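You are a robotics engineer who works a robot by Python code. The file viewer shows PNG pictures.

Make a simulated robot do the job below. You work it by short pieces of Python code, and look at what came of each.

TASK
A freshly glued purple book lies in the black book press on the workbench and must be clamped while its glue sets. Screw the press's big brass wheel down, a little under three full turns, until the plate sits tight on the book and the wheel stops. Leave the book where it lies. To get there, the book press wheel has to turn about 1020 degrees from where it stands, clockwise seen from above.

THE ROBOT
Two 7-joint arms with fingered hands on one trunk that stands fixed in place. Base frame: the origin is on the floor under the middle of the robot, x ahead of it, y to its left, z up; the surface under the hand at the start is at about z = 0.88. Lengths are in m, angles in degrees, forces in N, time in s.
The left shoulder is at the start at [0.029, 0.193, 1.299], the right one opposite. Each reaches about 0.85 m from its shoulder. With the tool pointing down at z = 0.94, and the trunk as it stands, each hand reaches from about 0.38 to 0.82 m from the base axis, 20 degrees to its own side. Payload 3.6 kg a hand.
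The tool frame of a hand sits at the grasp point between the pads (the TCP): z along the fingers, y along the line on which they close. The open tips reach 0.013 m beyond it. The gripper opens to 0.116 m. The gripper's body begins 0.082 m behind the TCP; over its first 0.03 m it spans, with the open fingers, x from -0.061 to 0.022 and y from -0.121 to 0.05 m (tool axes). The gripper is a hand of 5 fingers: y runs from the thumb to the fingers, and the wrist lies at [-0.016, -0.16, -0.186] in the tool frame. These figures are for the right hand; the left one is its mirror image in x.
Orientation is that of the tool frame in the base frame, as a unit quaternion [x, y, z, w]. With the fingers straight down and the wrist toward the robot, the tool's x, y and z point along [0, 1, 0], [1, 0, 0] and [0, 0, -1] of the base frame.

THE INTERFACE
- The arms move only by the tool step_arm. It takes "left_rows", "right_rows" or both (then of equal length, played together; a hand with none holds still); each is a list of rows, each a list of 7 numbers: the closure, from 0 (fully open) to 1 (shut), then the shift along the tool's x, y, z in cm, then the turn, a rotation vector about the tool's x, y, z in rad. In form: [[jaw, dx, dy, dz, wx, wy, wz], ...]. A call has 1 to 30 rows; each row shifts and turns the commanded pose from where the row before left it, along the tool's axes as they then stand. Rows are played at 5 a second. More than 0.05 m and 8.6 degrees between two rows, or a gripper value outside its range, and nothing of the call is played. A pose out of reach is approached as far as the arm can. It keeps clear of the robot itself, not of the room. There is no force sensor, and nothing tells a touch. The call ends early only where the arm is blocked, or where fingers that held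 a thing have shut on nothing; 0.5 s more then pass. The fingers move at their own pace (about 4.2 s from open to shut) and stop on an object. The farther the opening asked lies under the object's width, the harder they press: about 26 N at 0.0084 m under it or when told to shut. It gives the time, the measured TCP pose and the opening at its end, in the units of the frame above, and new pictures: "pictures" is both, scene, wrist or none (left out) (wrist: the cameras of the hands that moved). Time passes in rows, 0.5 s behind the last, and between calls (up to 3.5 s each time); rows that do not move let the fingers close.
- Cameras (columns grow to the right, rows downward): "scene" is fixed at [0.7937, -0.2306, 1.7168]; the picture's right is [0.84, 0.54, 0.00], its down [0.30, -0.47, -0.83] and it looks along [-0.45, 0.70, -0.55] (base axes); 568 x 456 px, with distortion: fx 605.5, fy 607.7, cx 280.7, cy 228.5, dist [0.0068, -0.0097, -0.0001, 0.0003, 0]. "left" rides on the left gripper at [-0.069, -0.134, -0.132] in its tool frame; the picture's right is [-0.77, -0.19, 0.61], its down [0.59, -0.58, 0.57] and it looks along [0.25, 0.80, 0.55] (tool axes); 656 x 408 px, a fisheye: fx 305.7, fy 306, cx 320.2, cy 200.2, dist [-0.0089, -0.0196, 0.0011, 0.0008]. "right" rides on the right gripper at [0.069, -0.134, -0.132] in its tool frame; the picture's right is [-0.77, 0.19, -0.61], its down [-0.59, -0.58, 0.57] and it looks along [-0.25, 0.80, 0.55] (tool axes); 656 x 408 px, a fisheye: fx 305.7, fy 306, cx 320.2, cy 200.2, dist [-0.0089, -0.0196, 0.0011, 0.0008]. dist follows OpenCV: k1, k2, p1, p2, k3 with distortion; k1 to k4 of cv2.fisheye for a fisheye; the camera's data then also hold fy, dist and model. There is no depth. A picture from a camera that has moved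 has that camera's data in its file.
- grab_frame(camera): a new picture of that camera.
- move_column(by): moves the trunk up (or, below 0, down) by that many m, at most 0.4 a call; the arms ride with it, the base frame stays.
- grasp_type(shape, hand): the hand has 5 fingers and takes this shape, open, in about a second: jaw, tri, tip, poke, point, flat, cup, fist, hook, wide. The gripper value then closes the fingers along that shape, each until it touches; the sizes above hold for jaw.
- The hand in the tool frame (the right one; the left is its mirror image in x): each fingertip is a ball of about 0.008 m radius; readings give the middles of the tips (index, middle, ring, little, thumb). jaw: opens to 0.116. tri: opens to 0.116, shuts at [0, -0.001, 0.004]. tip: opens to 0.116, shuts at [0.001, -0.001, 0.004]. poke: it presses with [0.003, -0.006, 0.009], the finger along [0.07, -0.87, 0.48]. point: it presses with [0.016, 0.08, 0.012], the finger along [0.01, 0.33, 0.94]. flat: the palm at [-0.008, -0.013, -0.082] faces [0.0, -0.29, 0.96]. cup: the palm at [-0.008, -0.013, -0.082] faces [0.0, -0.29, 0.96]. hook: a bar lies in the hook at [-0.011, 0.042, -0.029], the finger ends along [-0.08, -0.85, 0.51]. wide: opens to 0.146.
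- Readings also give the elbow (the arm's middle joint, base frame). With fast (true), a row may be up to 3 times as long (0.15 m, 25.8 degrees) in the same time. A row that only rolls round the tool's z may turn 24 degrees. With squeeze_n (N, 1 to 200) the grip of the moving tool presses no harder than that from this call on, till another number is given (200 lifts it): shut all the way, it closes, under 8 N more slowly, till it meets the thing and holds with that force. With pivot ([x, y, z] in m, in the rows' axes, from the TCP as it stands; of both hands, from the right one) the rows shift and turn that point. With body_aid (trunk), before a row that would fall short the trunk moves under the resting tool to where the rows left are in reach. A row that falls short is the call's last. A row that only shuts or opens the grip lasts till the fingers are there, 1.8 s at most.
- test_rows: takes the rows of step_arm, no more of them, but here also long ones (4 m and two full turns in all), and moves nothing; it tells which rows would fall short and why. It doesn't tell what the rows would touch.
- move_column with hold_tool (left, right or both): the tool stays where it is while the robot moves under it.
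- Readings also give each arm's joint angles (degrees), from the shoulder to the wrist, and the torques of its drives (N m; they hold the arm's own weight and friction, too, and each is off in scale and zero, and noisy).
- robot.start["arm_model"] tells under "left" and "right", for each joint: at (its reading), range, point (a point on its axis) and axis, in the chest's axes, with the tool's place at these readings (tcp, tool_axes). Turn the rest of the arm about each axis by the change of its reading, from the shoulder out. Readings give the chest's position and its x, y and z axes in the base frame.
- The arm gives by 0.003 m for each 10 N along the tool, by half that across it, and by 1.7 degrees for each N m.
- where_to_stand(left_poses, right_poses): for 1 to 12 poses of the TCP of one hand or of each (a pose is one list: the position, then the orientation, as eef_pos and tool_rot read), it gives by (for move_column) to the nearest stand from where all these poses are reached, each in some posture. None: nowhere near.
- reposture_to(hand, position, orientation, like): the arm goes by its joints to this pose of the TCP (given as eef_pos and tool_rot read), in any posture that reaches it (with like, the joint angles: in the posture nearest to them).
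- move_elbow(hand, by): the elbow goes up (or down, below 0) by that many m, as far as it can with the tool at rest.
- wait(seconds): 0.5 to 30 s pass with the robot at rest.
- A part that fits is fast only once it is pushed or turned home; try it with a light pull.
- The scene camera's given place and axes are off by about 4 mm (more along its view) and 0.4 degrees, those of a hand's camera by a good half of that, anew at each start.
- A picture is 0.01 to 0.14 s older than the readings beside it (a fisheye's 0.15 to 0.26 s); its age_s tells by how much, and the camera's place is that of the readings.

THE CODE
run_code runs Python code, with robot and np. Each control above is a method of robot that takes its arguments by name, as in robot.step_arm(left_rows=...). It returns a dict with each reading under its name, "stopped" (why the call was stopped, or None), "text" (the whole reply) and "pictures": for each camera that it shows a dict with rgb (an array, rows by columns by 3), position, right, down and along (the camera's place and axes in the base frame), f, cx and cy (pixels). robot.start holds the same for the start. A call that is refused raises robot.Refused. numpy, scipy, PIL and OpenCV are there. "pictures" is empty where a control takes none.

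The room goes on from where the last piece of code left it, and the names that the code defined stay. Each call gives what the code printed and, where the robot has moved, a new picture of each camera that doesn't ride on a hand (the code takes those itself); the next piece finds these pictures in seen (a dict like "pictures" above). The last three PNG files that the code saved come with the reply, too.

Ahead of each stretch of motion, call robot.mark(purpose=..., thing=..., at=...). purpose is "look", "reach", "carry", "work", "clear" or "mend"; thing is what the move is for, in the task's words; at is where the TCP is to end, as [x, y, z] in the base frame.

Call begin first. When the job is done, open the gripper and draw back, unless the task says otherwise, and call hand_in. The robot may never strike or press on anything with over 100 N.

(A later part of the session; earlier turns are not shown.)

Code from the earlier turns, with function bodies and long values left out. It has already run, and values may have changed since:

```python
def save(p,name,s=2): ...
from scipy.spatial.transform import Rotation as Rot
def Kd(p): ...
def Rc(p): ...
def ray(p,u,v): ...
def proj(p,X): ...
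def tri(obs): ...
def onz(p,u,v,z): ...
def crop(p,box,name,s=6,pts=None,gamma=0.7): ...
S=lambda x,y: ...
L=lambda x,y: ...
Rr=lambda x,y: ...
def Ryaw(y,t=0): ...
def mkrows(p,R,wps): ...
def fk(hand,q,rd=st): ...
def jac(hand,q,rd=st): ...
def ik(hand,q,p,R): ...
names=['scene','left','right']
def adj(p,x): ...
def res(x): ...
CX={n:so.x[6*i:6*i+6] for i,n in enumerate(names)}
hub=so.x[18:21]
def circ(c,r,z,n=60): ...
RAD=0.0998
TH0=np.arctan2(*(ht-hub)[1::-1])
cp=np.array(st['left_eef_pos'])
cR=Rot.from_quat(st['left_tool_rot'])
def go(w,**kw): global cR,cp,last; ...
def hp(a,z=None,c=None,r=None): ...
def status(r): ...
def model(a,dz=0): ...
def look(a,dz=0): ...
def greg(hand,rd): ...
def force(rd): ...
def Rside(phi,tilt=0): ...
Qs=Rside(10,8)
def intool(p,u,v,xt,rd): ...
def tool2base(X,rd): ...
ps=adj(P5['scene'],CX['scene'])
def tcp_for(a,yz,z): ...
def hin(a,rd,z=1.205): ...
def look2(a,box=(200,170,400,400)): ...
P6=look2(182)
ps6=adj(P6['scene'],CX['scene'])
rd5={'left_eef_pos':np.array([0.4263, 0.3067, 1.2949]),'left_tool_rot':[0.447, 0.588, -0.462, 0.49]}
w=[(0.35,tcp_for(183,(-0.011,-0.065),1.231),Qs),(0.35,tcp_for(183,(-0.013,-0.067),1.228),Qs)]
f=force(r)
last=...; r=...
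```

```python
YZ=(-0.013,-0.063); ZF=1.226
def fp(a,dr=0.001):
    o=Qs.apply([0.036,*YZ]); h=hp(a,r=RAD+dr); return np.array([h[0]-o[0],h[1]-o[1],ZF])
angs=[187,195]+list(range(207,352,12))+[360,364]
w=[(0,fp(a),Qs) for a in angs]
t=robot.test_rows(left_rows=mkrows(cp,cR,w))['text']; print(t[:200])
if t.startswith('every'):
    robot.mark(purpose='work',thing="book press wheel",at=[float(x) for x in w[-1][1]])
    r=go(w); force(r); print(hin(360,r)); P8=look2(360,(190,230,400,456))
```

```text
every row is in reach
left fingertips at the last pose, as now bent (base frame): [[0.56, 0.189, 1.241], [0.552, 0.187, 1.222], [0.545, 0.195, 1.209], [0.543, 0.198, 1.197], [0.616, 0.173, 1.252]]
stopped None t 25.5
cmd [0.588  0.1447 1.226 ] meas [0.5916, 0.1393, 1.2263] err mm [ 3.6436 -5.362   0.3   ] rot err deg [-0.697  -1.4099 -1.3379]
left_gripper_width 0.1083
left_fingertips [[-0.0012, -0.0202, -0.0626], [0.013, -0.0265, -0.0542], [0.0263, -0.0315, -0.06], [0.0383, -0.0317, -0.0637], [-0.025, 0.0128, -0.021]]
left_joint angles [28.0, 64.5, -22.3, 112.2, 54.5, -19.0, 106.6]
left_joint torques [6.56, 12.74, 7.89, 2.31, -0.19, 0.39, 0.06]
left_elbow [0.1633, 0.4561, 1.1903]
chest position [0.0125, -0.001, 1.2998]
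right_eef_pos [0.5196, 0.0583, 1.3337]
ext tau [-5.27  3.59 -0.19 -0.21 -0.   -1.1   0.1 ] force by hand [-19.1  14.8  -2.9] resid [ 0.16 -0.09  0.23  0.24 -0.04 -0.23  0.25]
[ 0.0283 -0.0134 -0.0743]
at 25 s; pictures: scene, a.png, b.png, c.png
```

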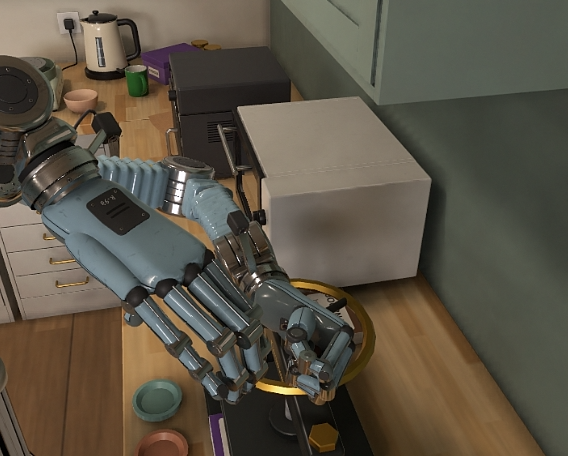

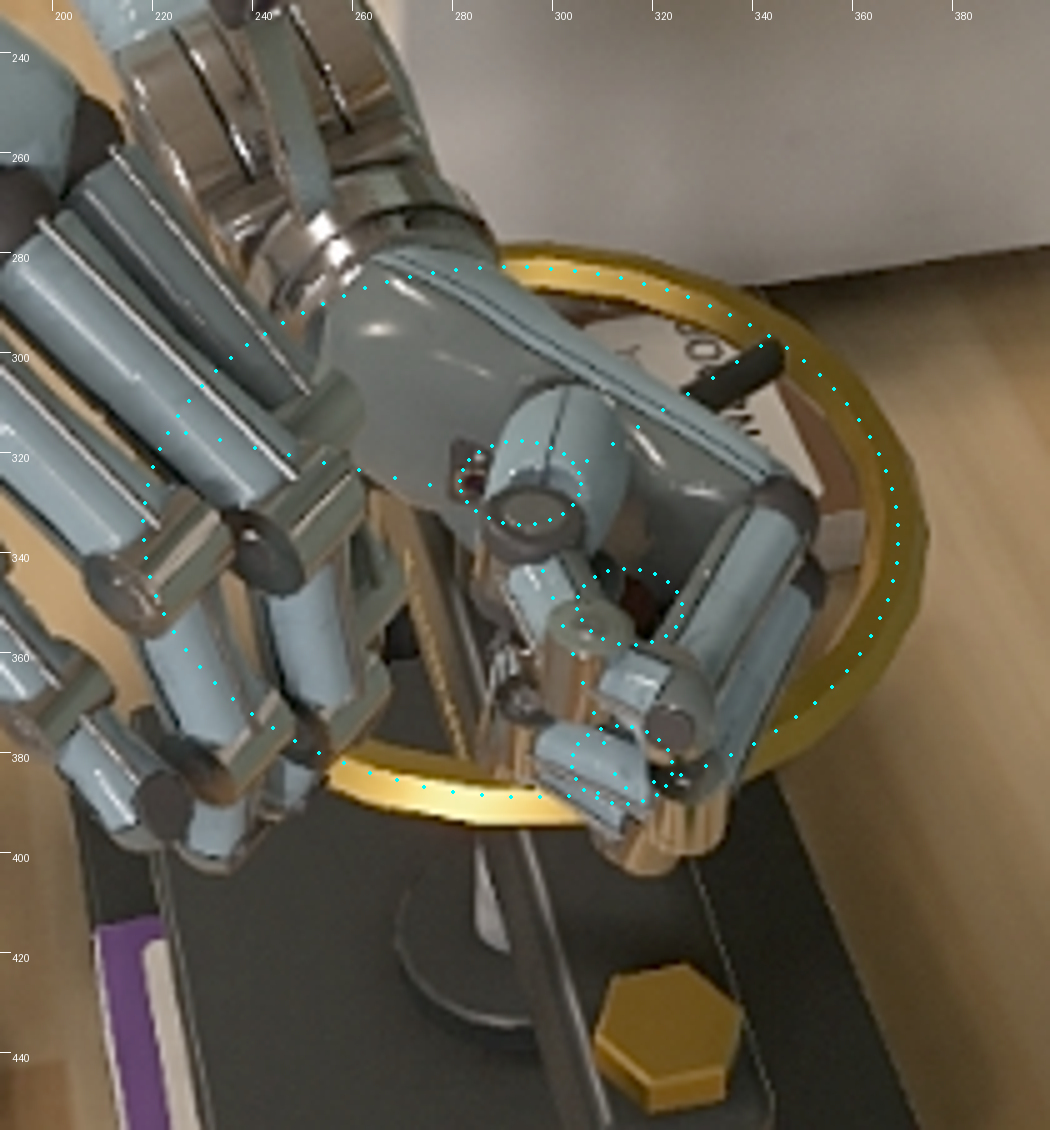

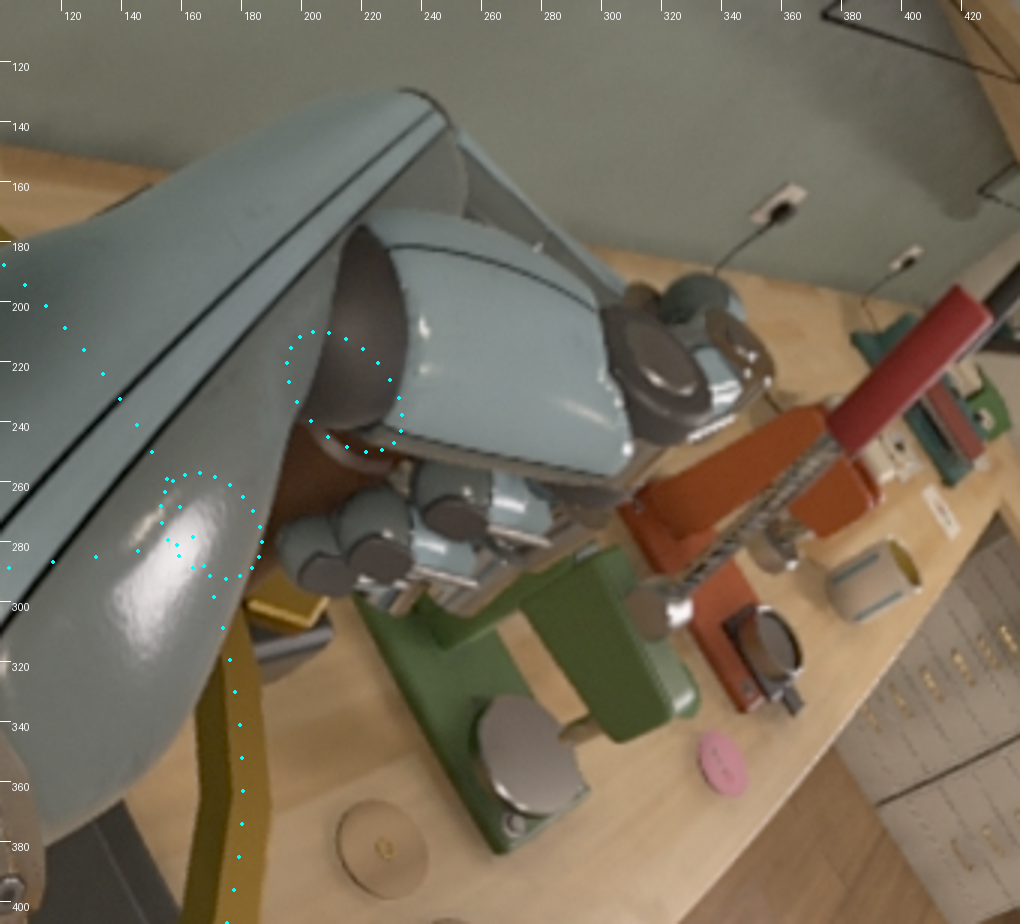

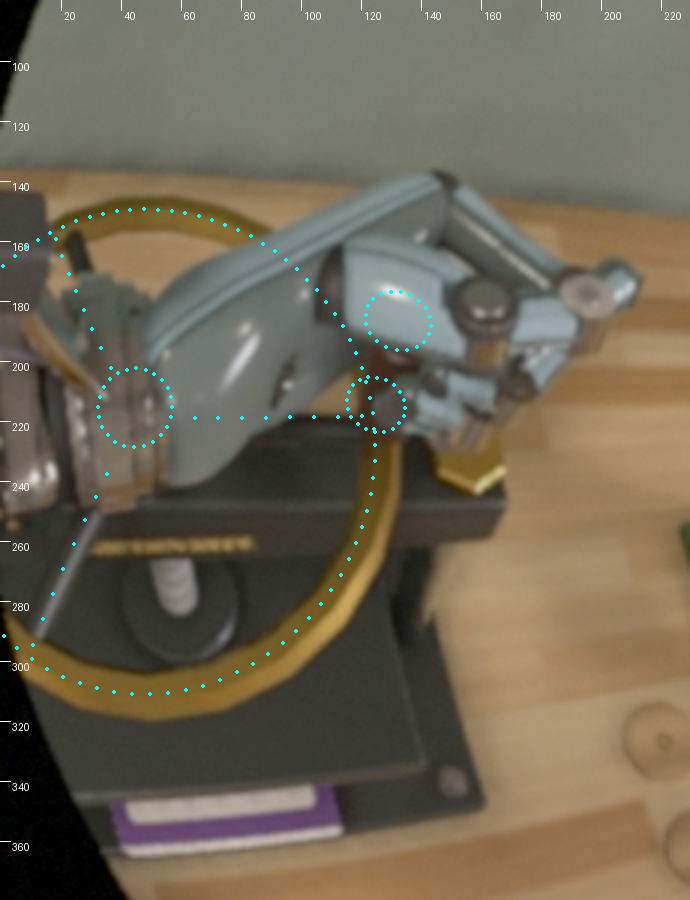

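```python
YZ=(-0.0155,-0.0705)
angs=[368,377]+list(np.linspace(389,711,26))+[720,724]
w=[(0,fp(a,0),Qs) for a in angs]
t=robot.test_rows(left_rows=mkrows(cp,cR,w))['text']; print(t[:200])
if t.startswith('every'):
    robot.mark(purpose='work',thing="book press wheel",at=[float(x) for x in w[-1][1]])
    r=go(w); force(r); print(hin(720,r)); P9=look2(720,(190,230,400,456))
```

```text
every row is in reach
left fingertips at the last pose, as now bent (base frame): [[0.561, 0.196, 1.234], [0.554, 0.187, 1.221], [0.547, 0.193, 1.209], [0.544, 0.198, 1.197], [0.603, 0.159, 1.251]]
stopped None t 32.0
cmd [0.591  0.1385 1.226 ] meas [0.5947, 0.1347, 1.2267] err mm [ 3.6948 -3.7977  0.7   ] rot err deg [-0.3084 -0.9899 -0.9397]
left_gripper_width 0.1083
left_fingertips [[-0.0011, -0.0202, -0.0645], [0.013, -0.0265, -0.0542], [0.0252, -0.0309, -0.059], [0.0366, -0.0312, -0.066], [-0.025, 0.0137, -0.0225]]
left_joint angles [-63.6, 146.6, 37.1, 105.0, 116.6, 39.6, 89.3]
left_joint torques [10.46, -2.96, 3.47, -1.39, -0.05, 1.17, 0.02]
left_elbow [0.2162, 0.3872, 1.4405]
chest position [0.0128, -0.0001, 1.2996]
right_eef_pos [0.519, 0.0596, 1.3339]
ext tau [-2.78 -1.73 -2.41  1.58 -0.01 -0.39  0.06] force by hand [-8.4  5.5 -1.3] resid [-0.54  0.03  0.17  0.34  0.24  0.08  0.14]
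[ 0.03   -0.015  -0.0792]
at 32 s; pictures: scene, a.png, b.png, c.png
```

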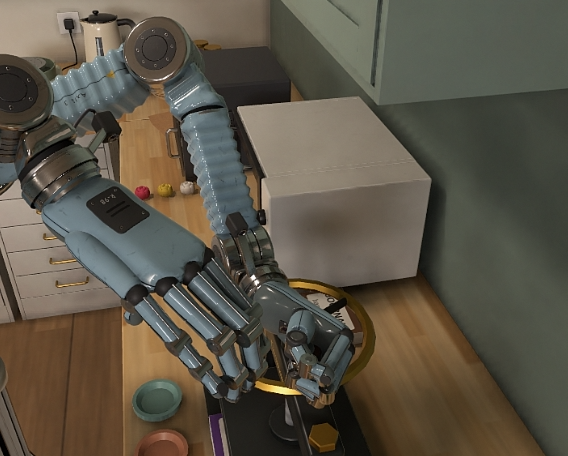

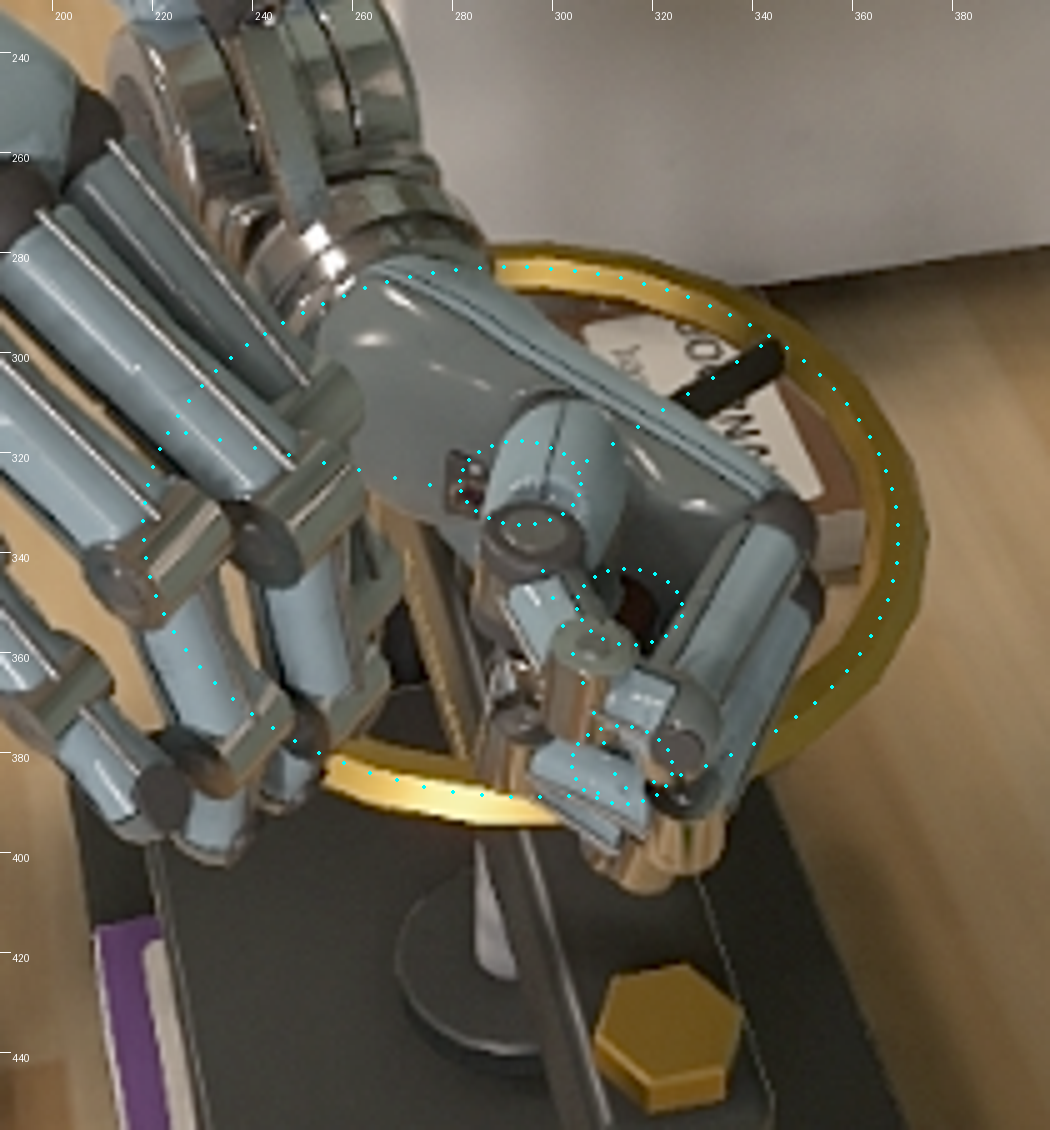

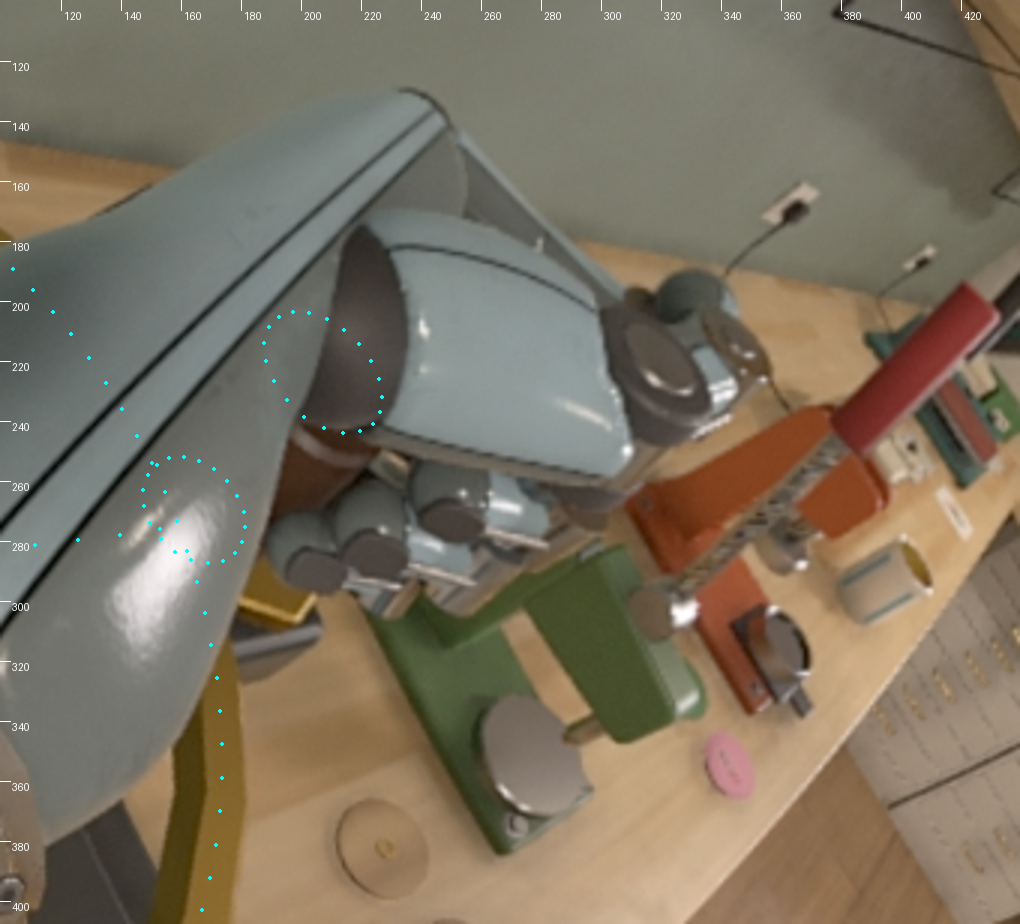

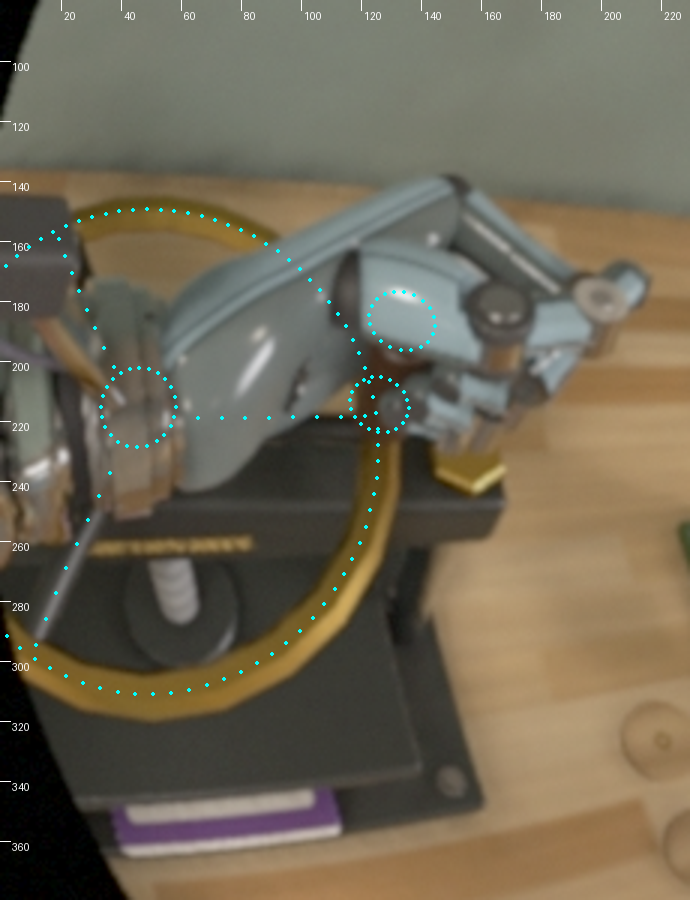

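```python
YZ=(-0.0165,-0.074)
angs=[728,737]+list(np.linspace(749,977,20))+[987,995,1000,1003]
w=[(0,fp(a,0),Qs) for a in angs]
t=robot.test_rows(left_rows=mkrows(cp,cR,w+[(0,fp(a,0),Qs) for a in [1020,1035,1050]]))['text']; print(t[:400])
def tang(a,f):
    th=TH0-np.radians(a); ft=f[0]*np.sin(th)-f[1]*np.cos(th); fr=f[0]*np.cos(th)+f[1]*np.sin(th); print('tangential',round(ft,1),'radial',round(fr,1)); return ft
if t.startswith('every'):
    robot.mark(purpose='work',thing="book press wheel",at=[float(x) for x in w[-1][1]])
    r=go(w); tang(1000,force(r)); print(hin(1000,r)); P10=look2(1000,(190,200,430,456))
```

```text
every row is in reach
left fingertips at the last pose, as now bent (base frame): [[0.593, 0.243, 1.235], [0.586, 0.233, 1.221], [0.58, 0.239, 1.209], [0.577, 0.246, 1.199], [0.636, 0.206, 1.251]]
stopped None t 37.7
cmd [0.6113 0.2635 1.226 ] meas [0.6119, 0.2675, 1.2259] err mm [ 0.6488  3.9825 -0.1   ] rot err deg [ 0.2841 -0.2133 -0.426 ]
left_gripper_width 0.1083
left_fingertips [[-0.0011, -0.0202, -0.0645], [0.013, -0.0265, -0.0542], [0.0252, -0.0309, -0.059], [0.0373, -0.0314, -0.0658], [-0.025, 0.0137, -0.0225]]
left_joint angles [22.2, 63.3, -6.3, 94.1, 106.2, -29.8, 50.6]
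left_joint torques [11.65, 10.97, 6.1, 6.17, 0.82, 1.03, 0.11]
left_elbow [0.1436, 0.4623, 1.1805]
chest position [0.0116, 0.0006, 1.2995]
right_eef_pos [0.5175, 0.0604, 1.3355]
ext tau [-0.12 -0.62 -1.81  3.16  0.37 -0.19  0.15] force by hand [ 0.4 -6.1  0. ] resid [-1.24  0.97 -0.52  0.67 -0.02  0.44  0.21]
tangential 5.2 radial -3.2
[ 0.0306 -0.0212 -0.0752]
at 38 s; pictures: scene, a.png, b.png, c.png
```

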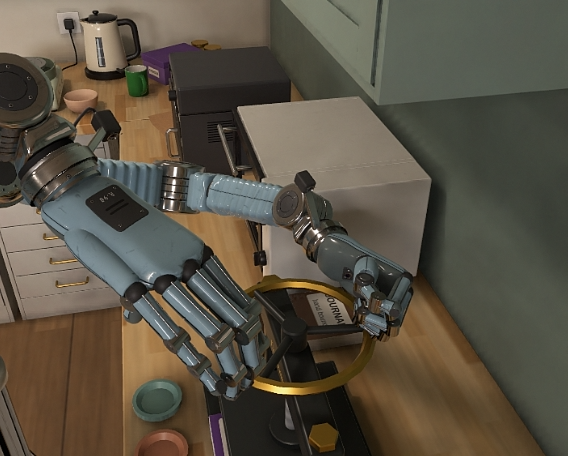

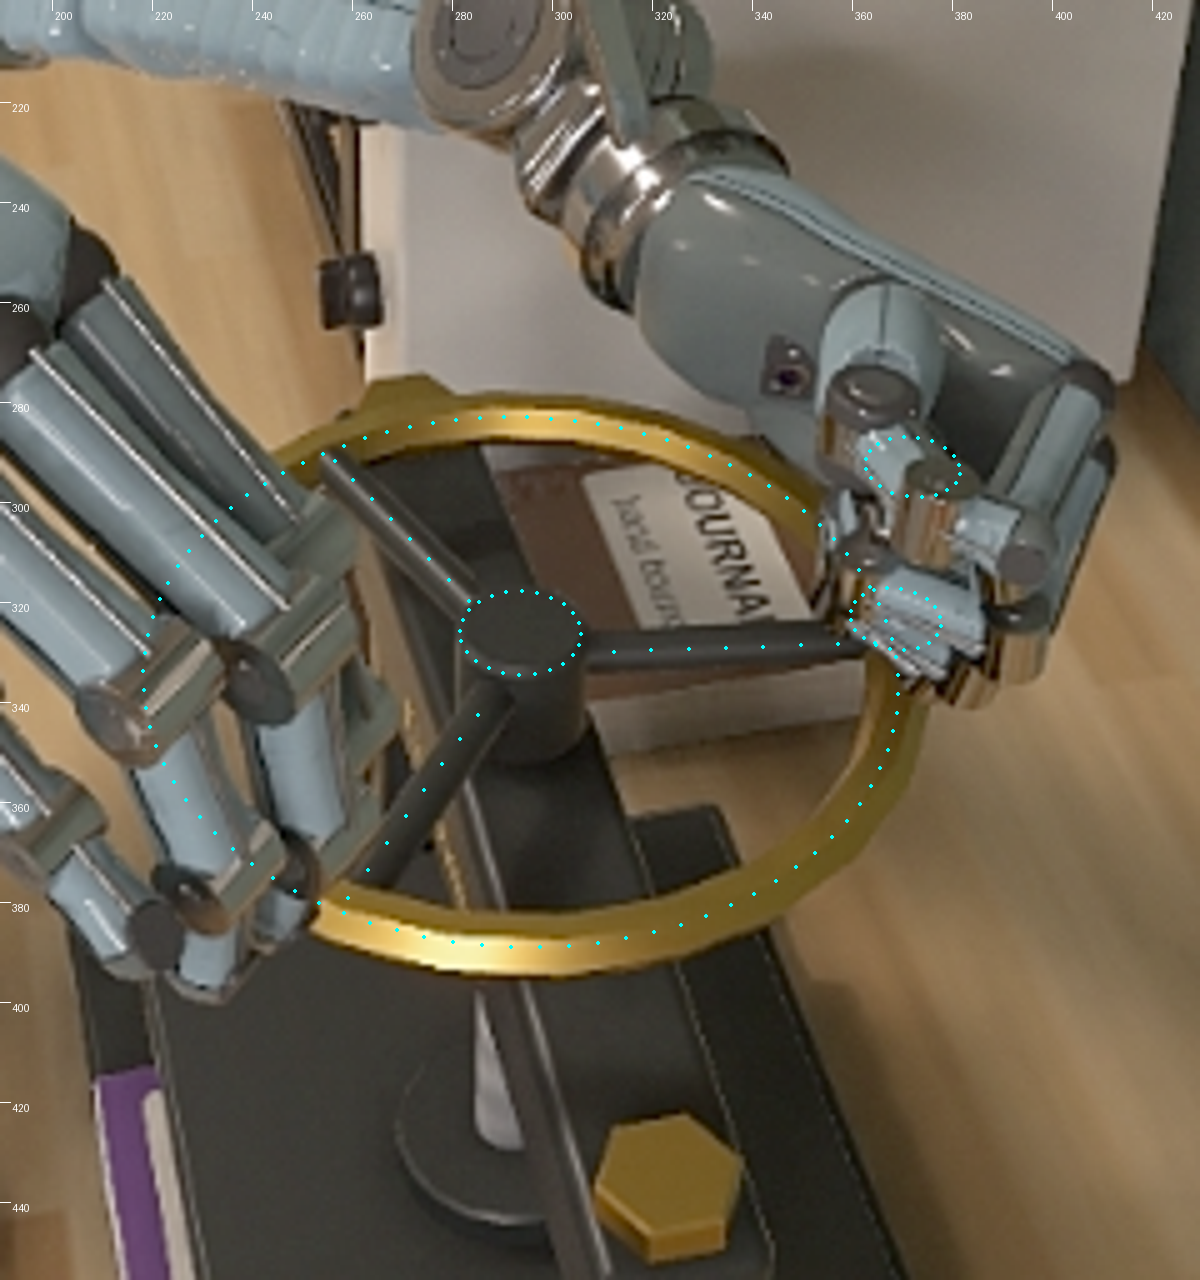

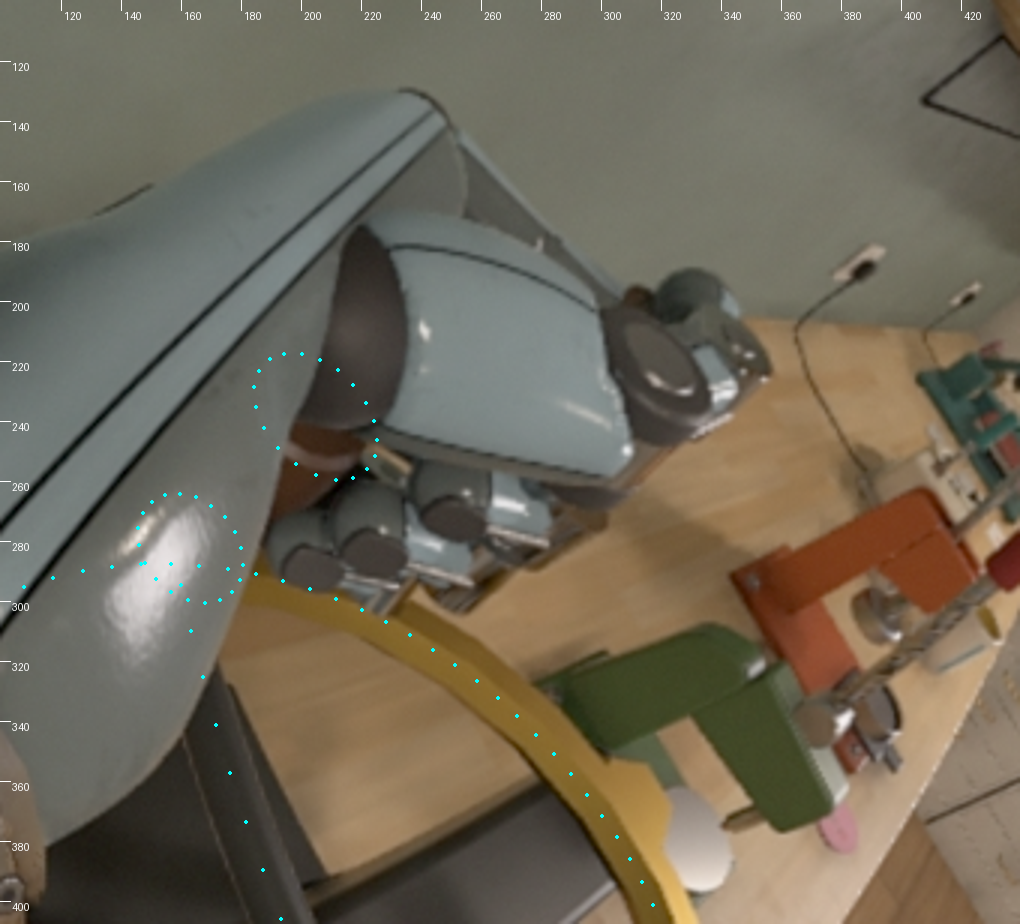

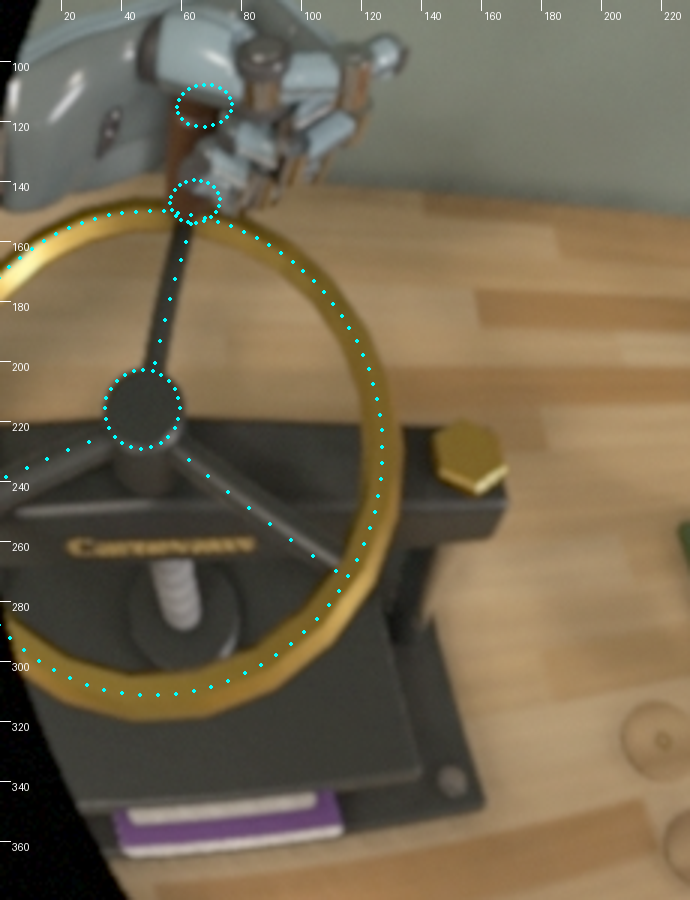

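```python
from scipy.ndimage import map_coordinates
def wheel_angle(p,a0,cam='right',span=25):
    # darkness of the handle's spoke against the bench
    pa=adj(p,CX[cam]); g=p['rgb'].astype(float)[...,0]; A=np.arange(a0-span,a0+span,0.25); v=[]
    for a in A:
        uv=proj(pa,[hp(a,hub[2]-0.008,r=x) for x in np.linspace(0.055,0.082,12)]); v.append(map_coordinates(g,[uv[:,1],uv[:,0]],order=1).mean())
    v=np.array(v); wt=np.clip((np.median(v)+v.min())/2-v,0,None); return round(float((A*wt).sum()/wt.sum()),1)
print(wheel_angle(P10['right'],1000))
robot.mark(purpose='work',thing="book press wheel",at=[float(x) for x in fp(1030,0)])
r=go([(0,fp(a,0),Qs) for a in [1007,1012,1016,1020,1023]]); ft=tang(1019,force(r))
a=wheel_angle(robot.grab_frame(camera='right')['pictures']['right'],1015); print('wheel',a)
if ft<15 and r['stopped'] is None:
    r=go([(0,fp(a,0),Qs) for a in [1026,1029,1031]]); ft=tang(1022,force(r))
    a=wheel_angle(robot.grab_frame(camera='right')['pictures']['right'],1020); print('wheel',a)
print(hin(a,r)); P11=look2(a,(190,200,430,456))
```

```text
998.2
stopped None t 39.1
cmd [0.6244 0.2314 1.226 ] meas [0.6257, 0.2323, 1.2247] err mm [ 1.3442  0.8699 -1.3   ] rot err deg [ 0.2986 -0.6497 -0.901 ]
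left_gripper_width 0.1083
left_fingertips [[-0.0009, -0.0199, -0.0626], [0.0122, -0.0275, -0.054], [0.0252, -0.0309, -0.059], [0.0373, -0.0314, -0.0658], [-0.025, 0.0137, -0.0225]]
left_joint angles [26.7, 62.5, -12.3, 95.1, 100.5, -26.1, 56.6]
left_joint torques [11.54, 9.41, 6.63, 6.53, 1.08, 0.71, 0.12]
left_elbow [0.1607, 0.4573, 1.1831]
chest position [0.0121, 0.002, 1.3001]
right_eef_pos [0.5182, 0.0614, 1.3346]
ext tau [-0.96 -1.45 -1.37  3.57  0.75 -0.61  0.16] force by hand [-6.3 -4.4  0.3] resid [-1.29 -0.18 -0.29  0.27  0.16  0.36  0.28]
tangential 2.5 radial -7.3
wheel 1020.1
stopped None t 40.2
cmd [0.6263 0.2176 1.226 ] meas [0.6278, 0.2242, 1.2262] err mm [1.4547 6.5504 0.2   ] rot err deg [ 0.5897 -0.9004 -1.2184]
left_gripper_width 0.1083
left_fingertips [[-0.0005, -0.0199, -0.0644], [0.0122, -0.0275, -0.054], [0.0252, -0.0309, -0.059], [0.0373, -0.0314, -0.0658], [-0.025, 0.0137, -0.0225]]
left_joint angles [28.1, 62.4, -14.3, 95.6, 98.7, -25.2, 58.4]
left_joint torques [14.23, 6.68, 5.17, 9.54, 1.56, 0.46, 0.37]
left_elbow [0.1653, 0.4526, 1.1826]
chest position [0.0112, 0.0029, 1.2994]
right_eef_pos [0.5173, 0.0625, 1.3354]
ext tau [ 1.53 -3.92 -2.87  6.61  1.26 -0.89  0.41] force by hand [ -3.1 -13.3   1.1] resid [-1.11  0.14 -0.46  0.2   0.23  0.34  0.56]
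tangential 12.2 radial -6.0
wheel 1023.4
[ 0.0315 -0.0213 -0.0809]
at 40 s; pictures: scene, a.png, b.png, c.png
```

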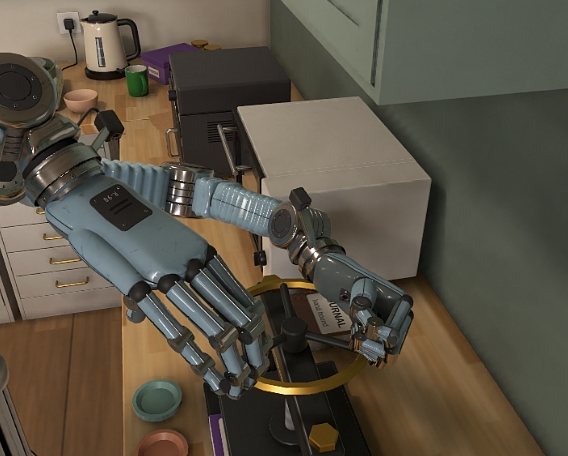

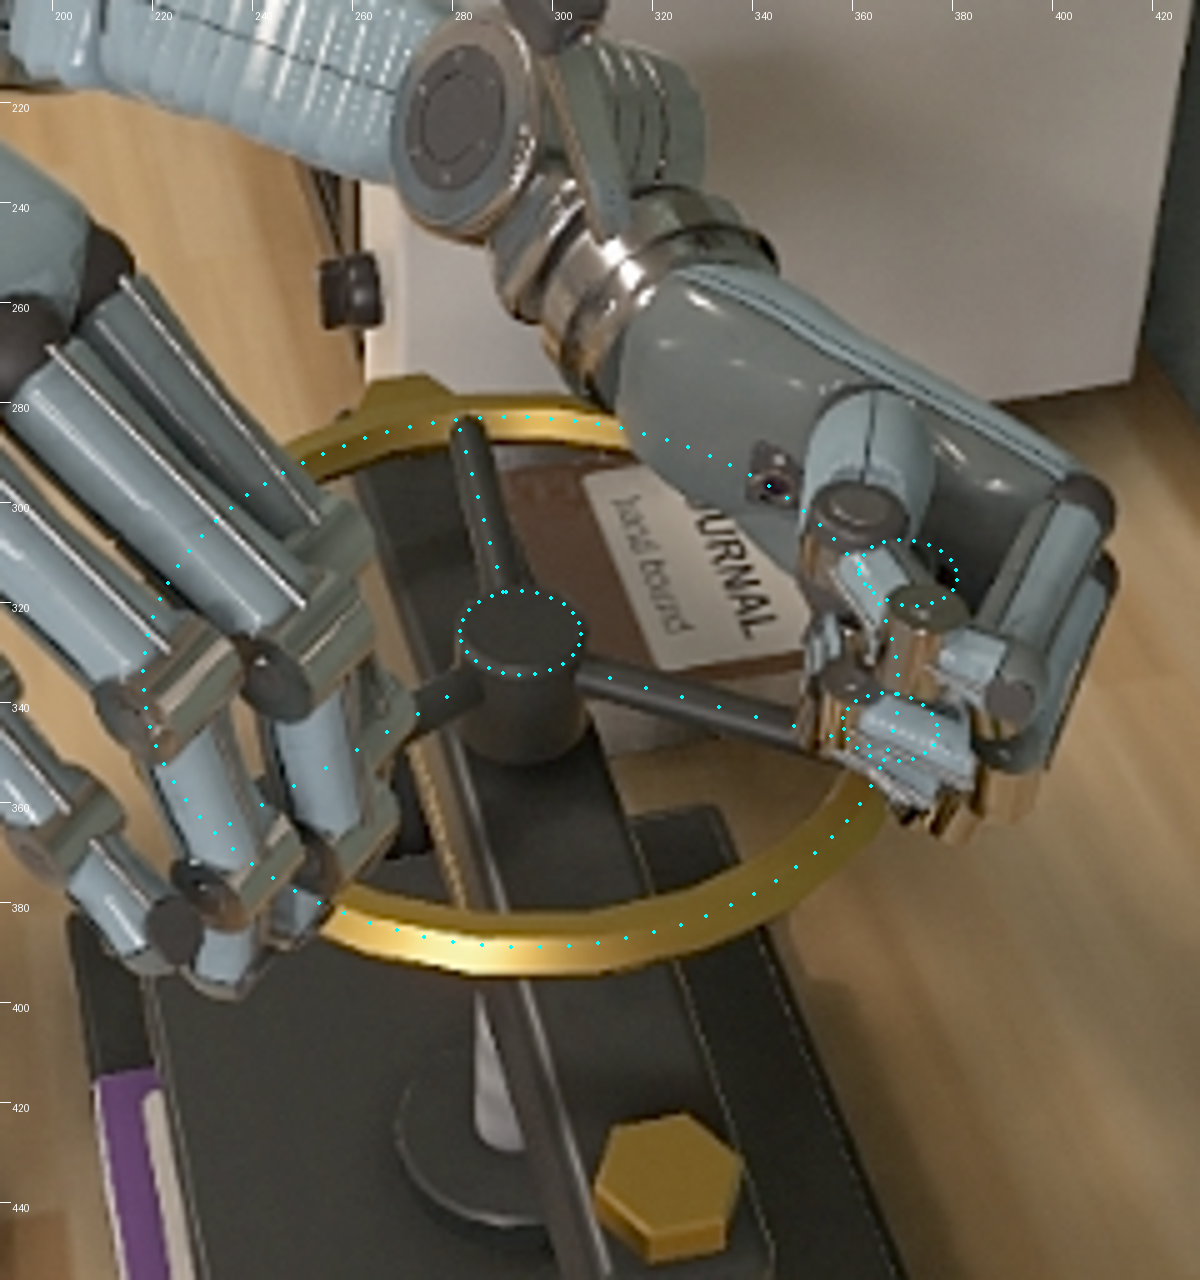

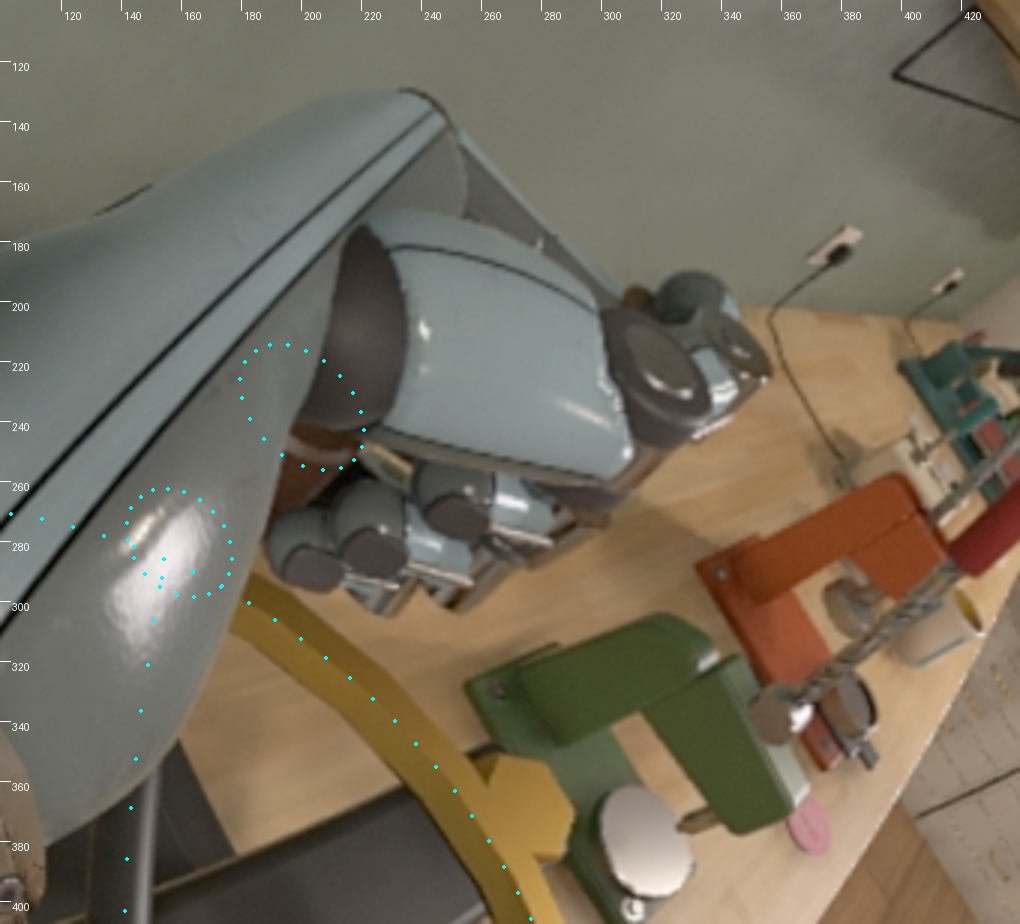

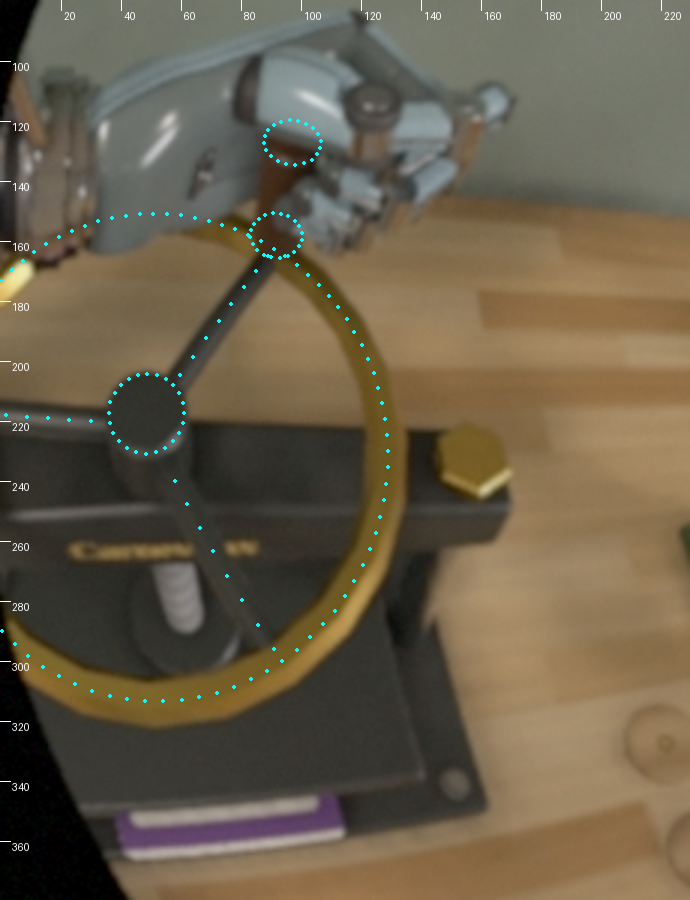

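```python
robot.mark(purpose='work',thing="book press wheel",at=[float(x) for x in fp(1038,0)])
r=go([(0,fp(a,0.001),Qs) for a in [1034,1036,1038]]); ft=tang(1024,force(r))
a=wheel_angle(robot.grab_frame(camera='right')['pictures']['right'],1020); print('wheel',a)
print(hin(a,r)); P12=look2(a,(190,200,430,456))
```

```text
stopped None t 41.1
cmd [0.6275 0.2054 1.226 ] meas [0.6287, 0.2174, 1.2266] err mm [ 1.2038 11.9833  0.6   ] rot err deg [-0.6981 -0.0268 -1.2771]
left_gripper_width 0.1083
left_fingertips [[-0.0005, -0.0199, -0.0644], [0.0122, -0.0275, -0.054], [0.0252, -0.0309, -0.059], [0.0373, -0.0314, -0.0658], [-0.025, 0.0137, -0.0225]]
left_joint angles [29.3, 63.0, -16.3, 96.3, 97.1, -23.9, 62.3]
left_joint torques [15.32, 2.73, 3.22, 15.09, 2.67, -0.27, 0.76]
left_elbow [0.1695, 0.4534, 1.188]
chest position [0.0124, 0.0056, 1.3001]
right_eef_pos [0.5194, 0.0659, 1.3335]
ext tau [ 2.51 -7.71 -4.89 12.26  2.41 -1.65  0.8 ] force by hand [ -8.  -23.7   2. ] resid [-2.01 -0.26 -0.67  0.16  0.55  0.54  1.12]
tangential 21.7 radial -12.4
wheel 1027.3
[ 0.0306 -0.0208 -0.0814]
at 41 s; pictures: scene, a.png, b.png, c.png
```

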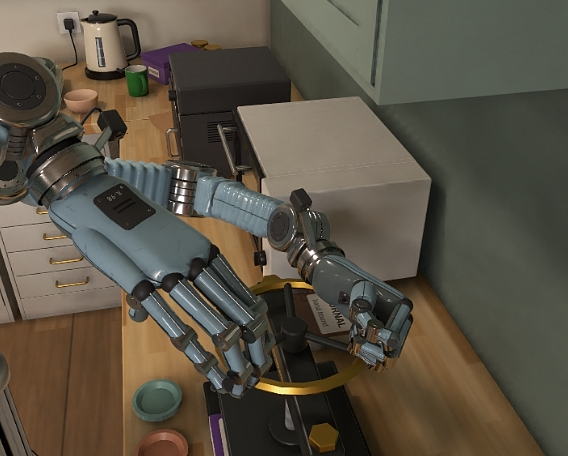

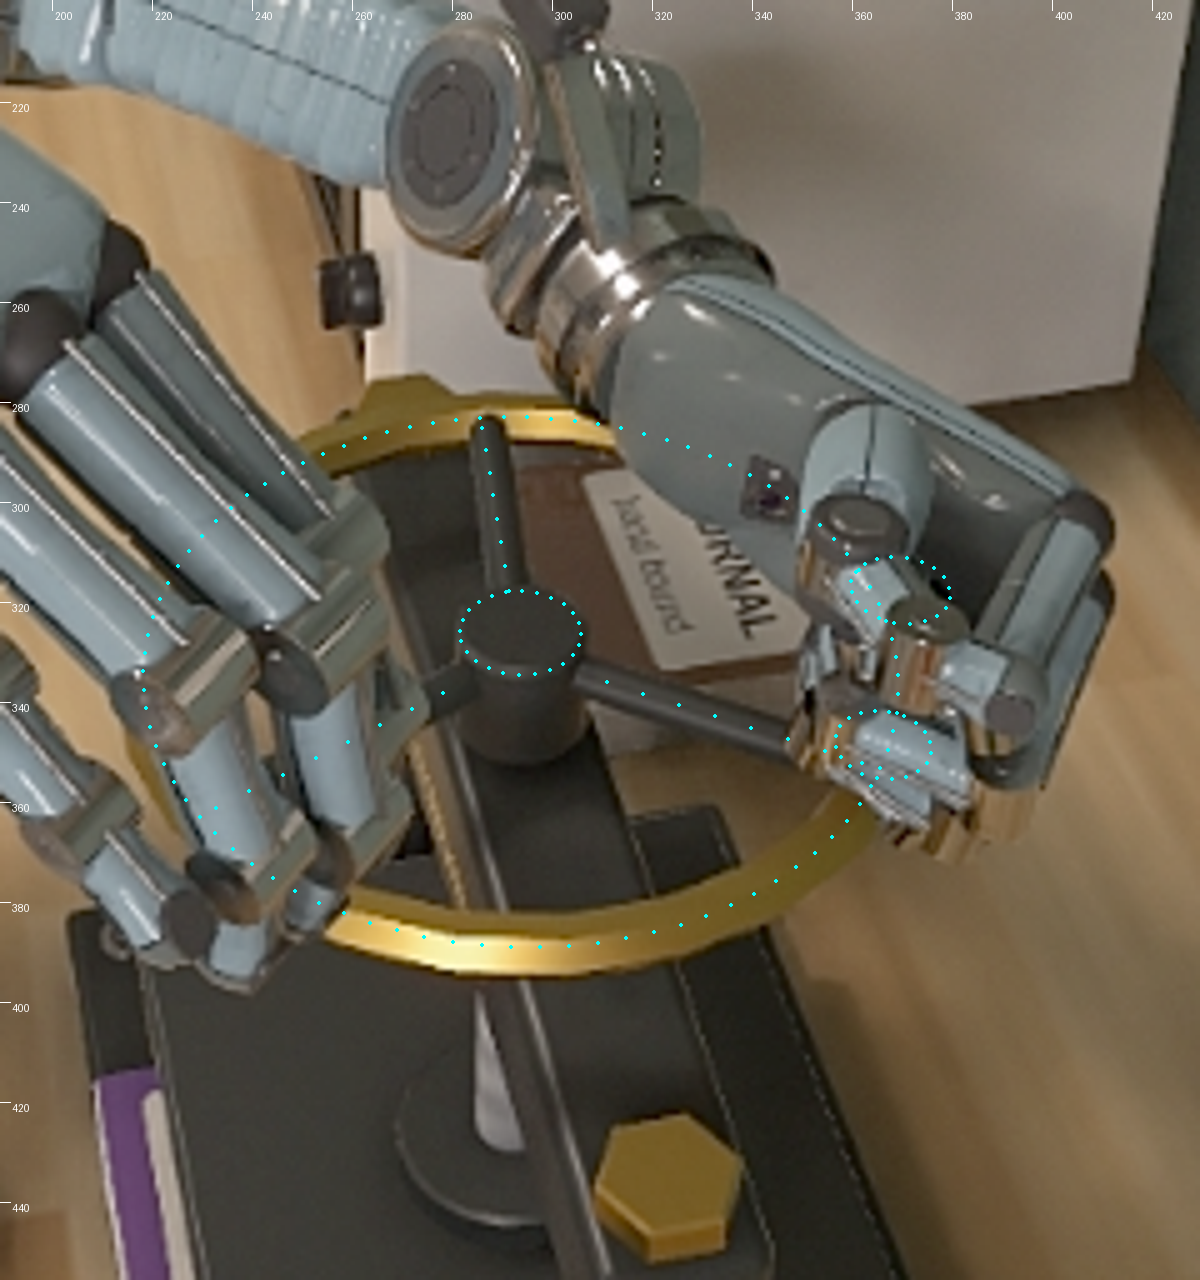

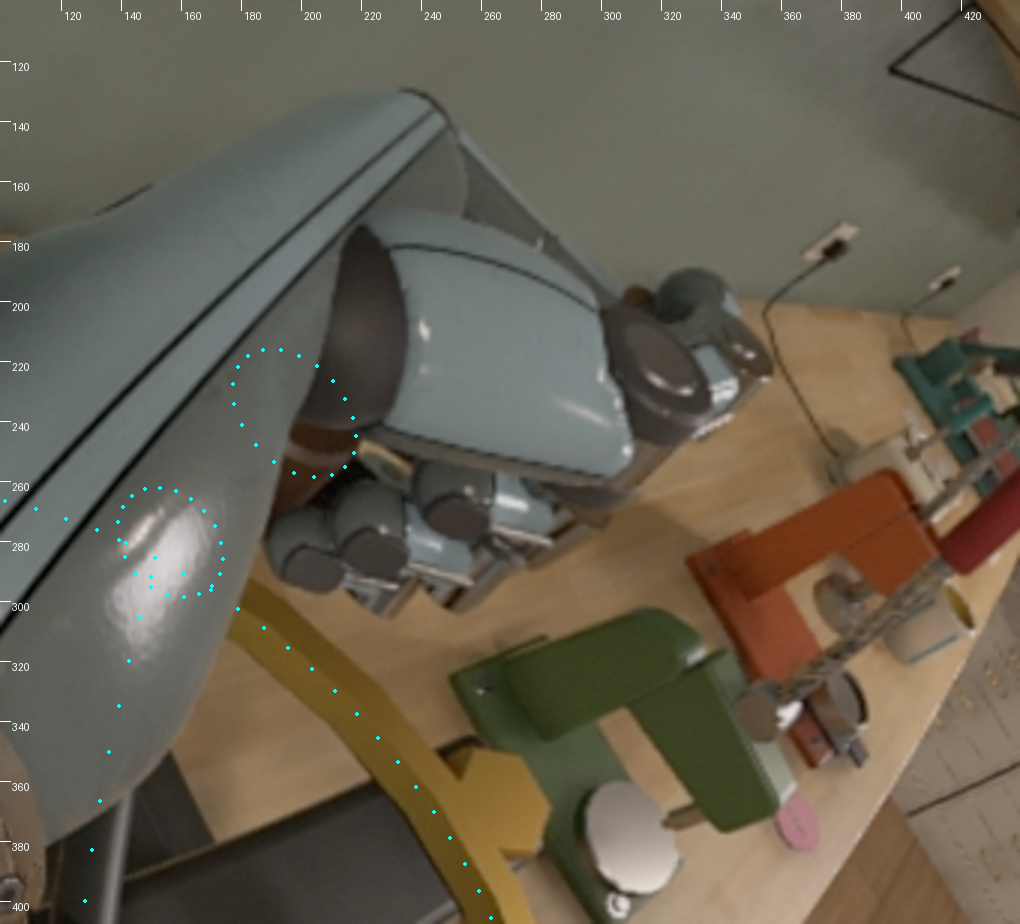

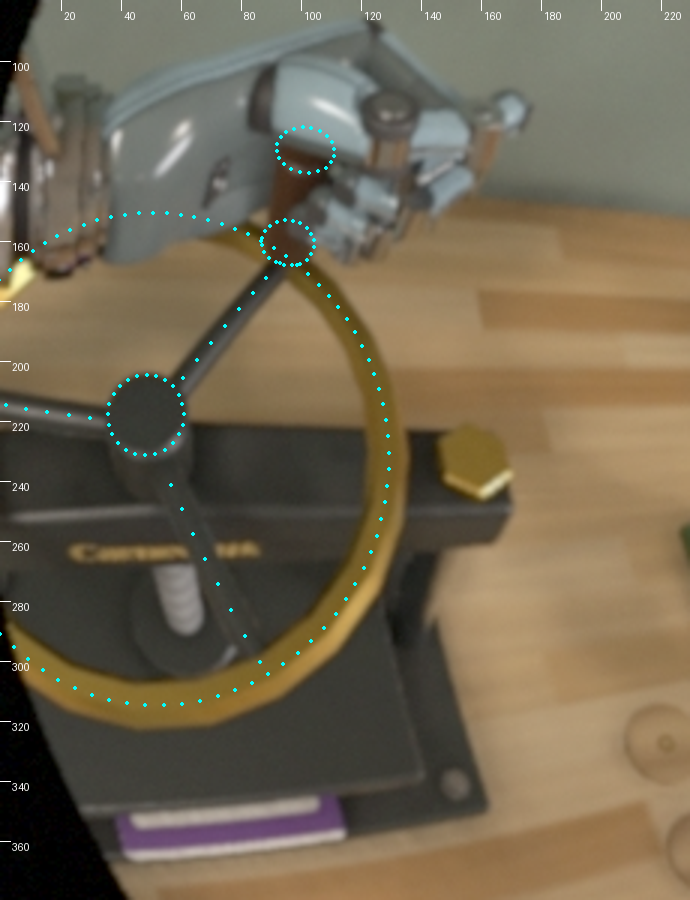

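```python
pend=np.array([0.47,0.27,1.33])
robot.mark(purpose='clear',thing="book press wheel",at=pend.tolist())
r=go([(0,fp(a,0.002)+[0,0,dz],Qs) for a,dz in [(1034,0),(1030,0.001),(1028,0.004)]]); tang(1023,force(r))
a=wheel_angle(robot.grab_frame(camera='right')['pictures']['right'],1020); print('wheel',a, hin(a,r))
if a<1025:
    r=robot.grasp_type(shape='jaw',hand='left'); last=r; print(r['stopped'],r['left_fingertips'],r['left_eef_pos']); tang(1023,force(r))
    a=wheel_angle(robot.grab_frame(camera='right')['pictures']['right'],1020); print('wheel',a, hin(a,r))
P13=look2(a,(190,200,430,456))
```

```text
stopped None t 42.4
cmd [0.6278 0.2231 1.23  ] meas [0.6289, 0.2215, 1.2291] err mm [ 1.0909 -1.5997 -0.9   ] rot err deg [-0.3662 -0.5104 -0.1697]
left_gripper_width 0.1083
left_fingertips [[-0.0005, -0.0199, -0.0644], [0.0122, -0.0275, -0.054], [0.0252, -0.0309, -0.059], [0.0373, -0.0314, -0.0658], [-0.0247, 0.0138, -0.0231]]
left_joint angles [28.3, 64.0, -15.8, 96.5, 96.9, -22.9, 62.8]
left_joint torques [11.95, 12.76, 8.53, 3.29, 0.12, 1.69, -0.1]
left_elbow [0.1648, 0.4574, 1.1914]
chest position [0.0115, 0.0003, 1.2988]
right_eef_pos [0.5177, 0.0597, 1.3342]
ext tau [-0.66  2.07  0.35  0.56 -0.12  0.3  -0.06] force by hand [-5.4  3.1  1. ] resid [-0.19  0.98 -0.48  0.43 -0.24  0.29 -0.06]
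tangential -4.1 radial -4.6
wheel 1028.1 [ 0.0328 -0.0201 -0.0761]
at 42 s; pictures: scene, a.png, b.png, c.png
```

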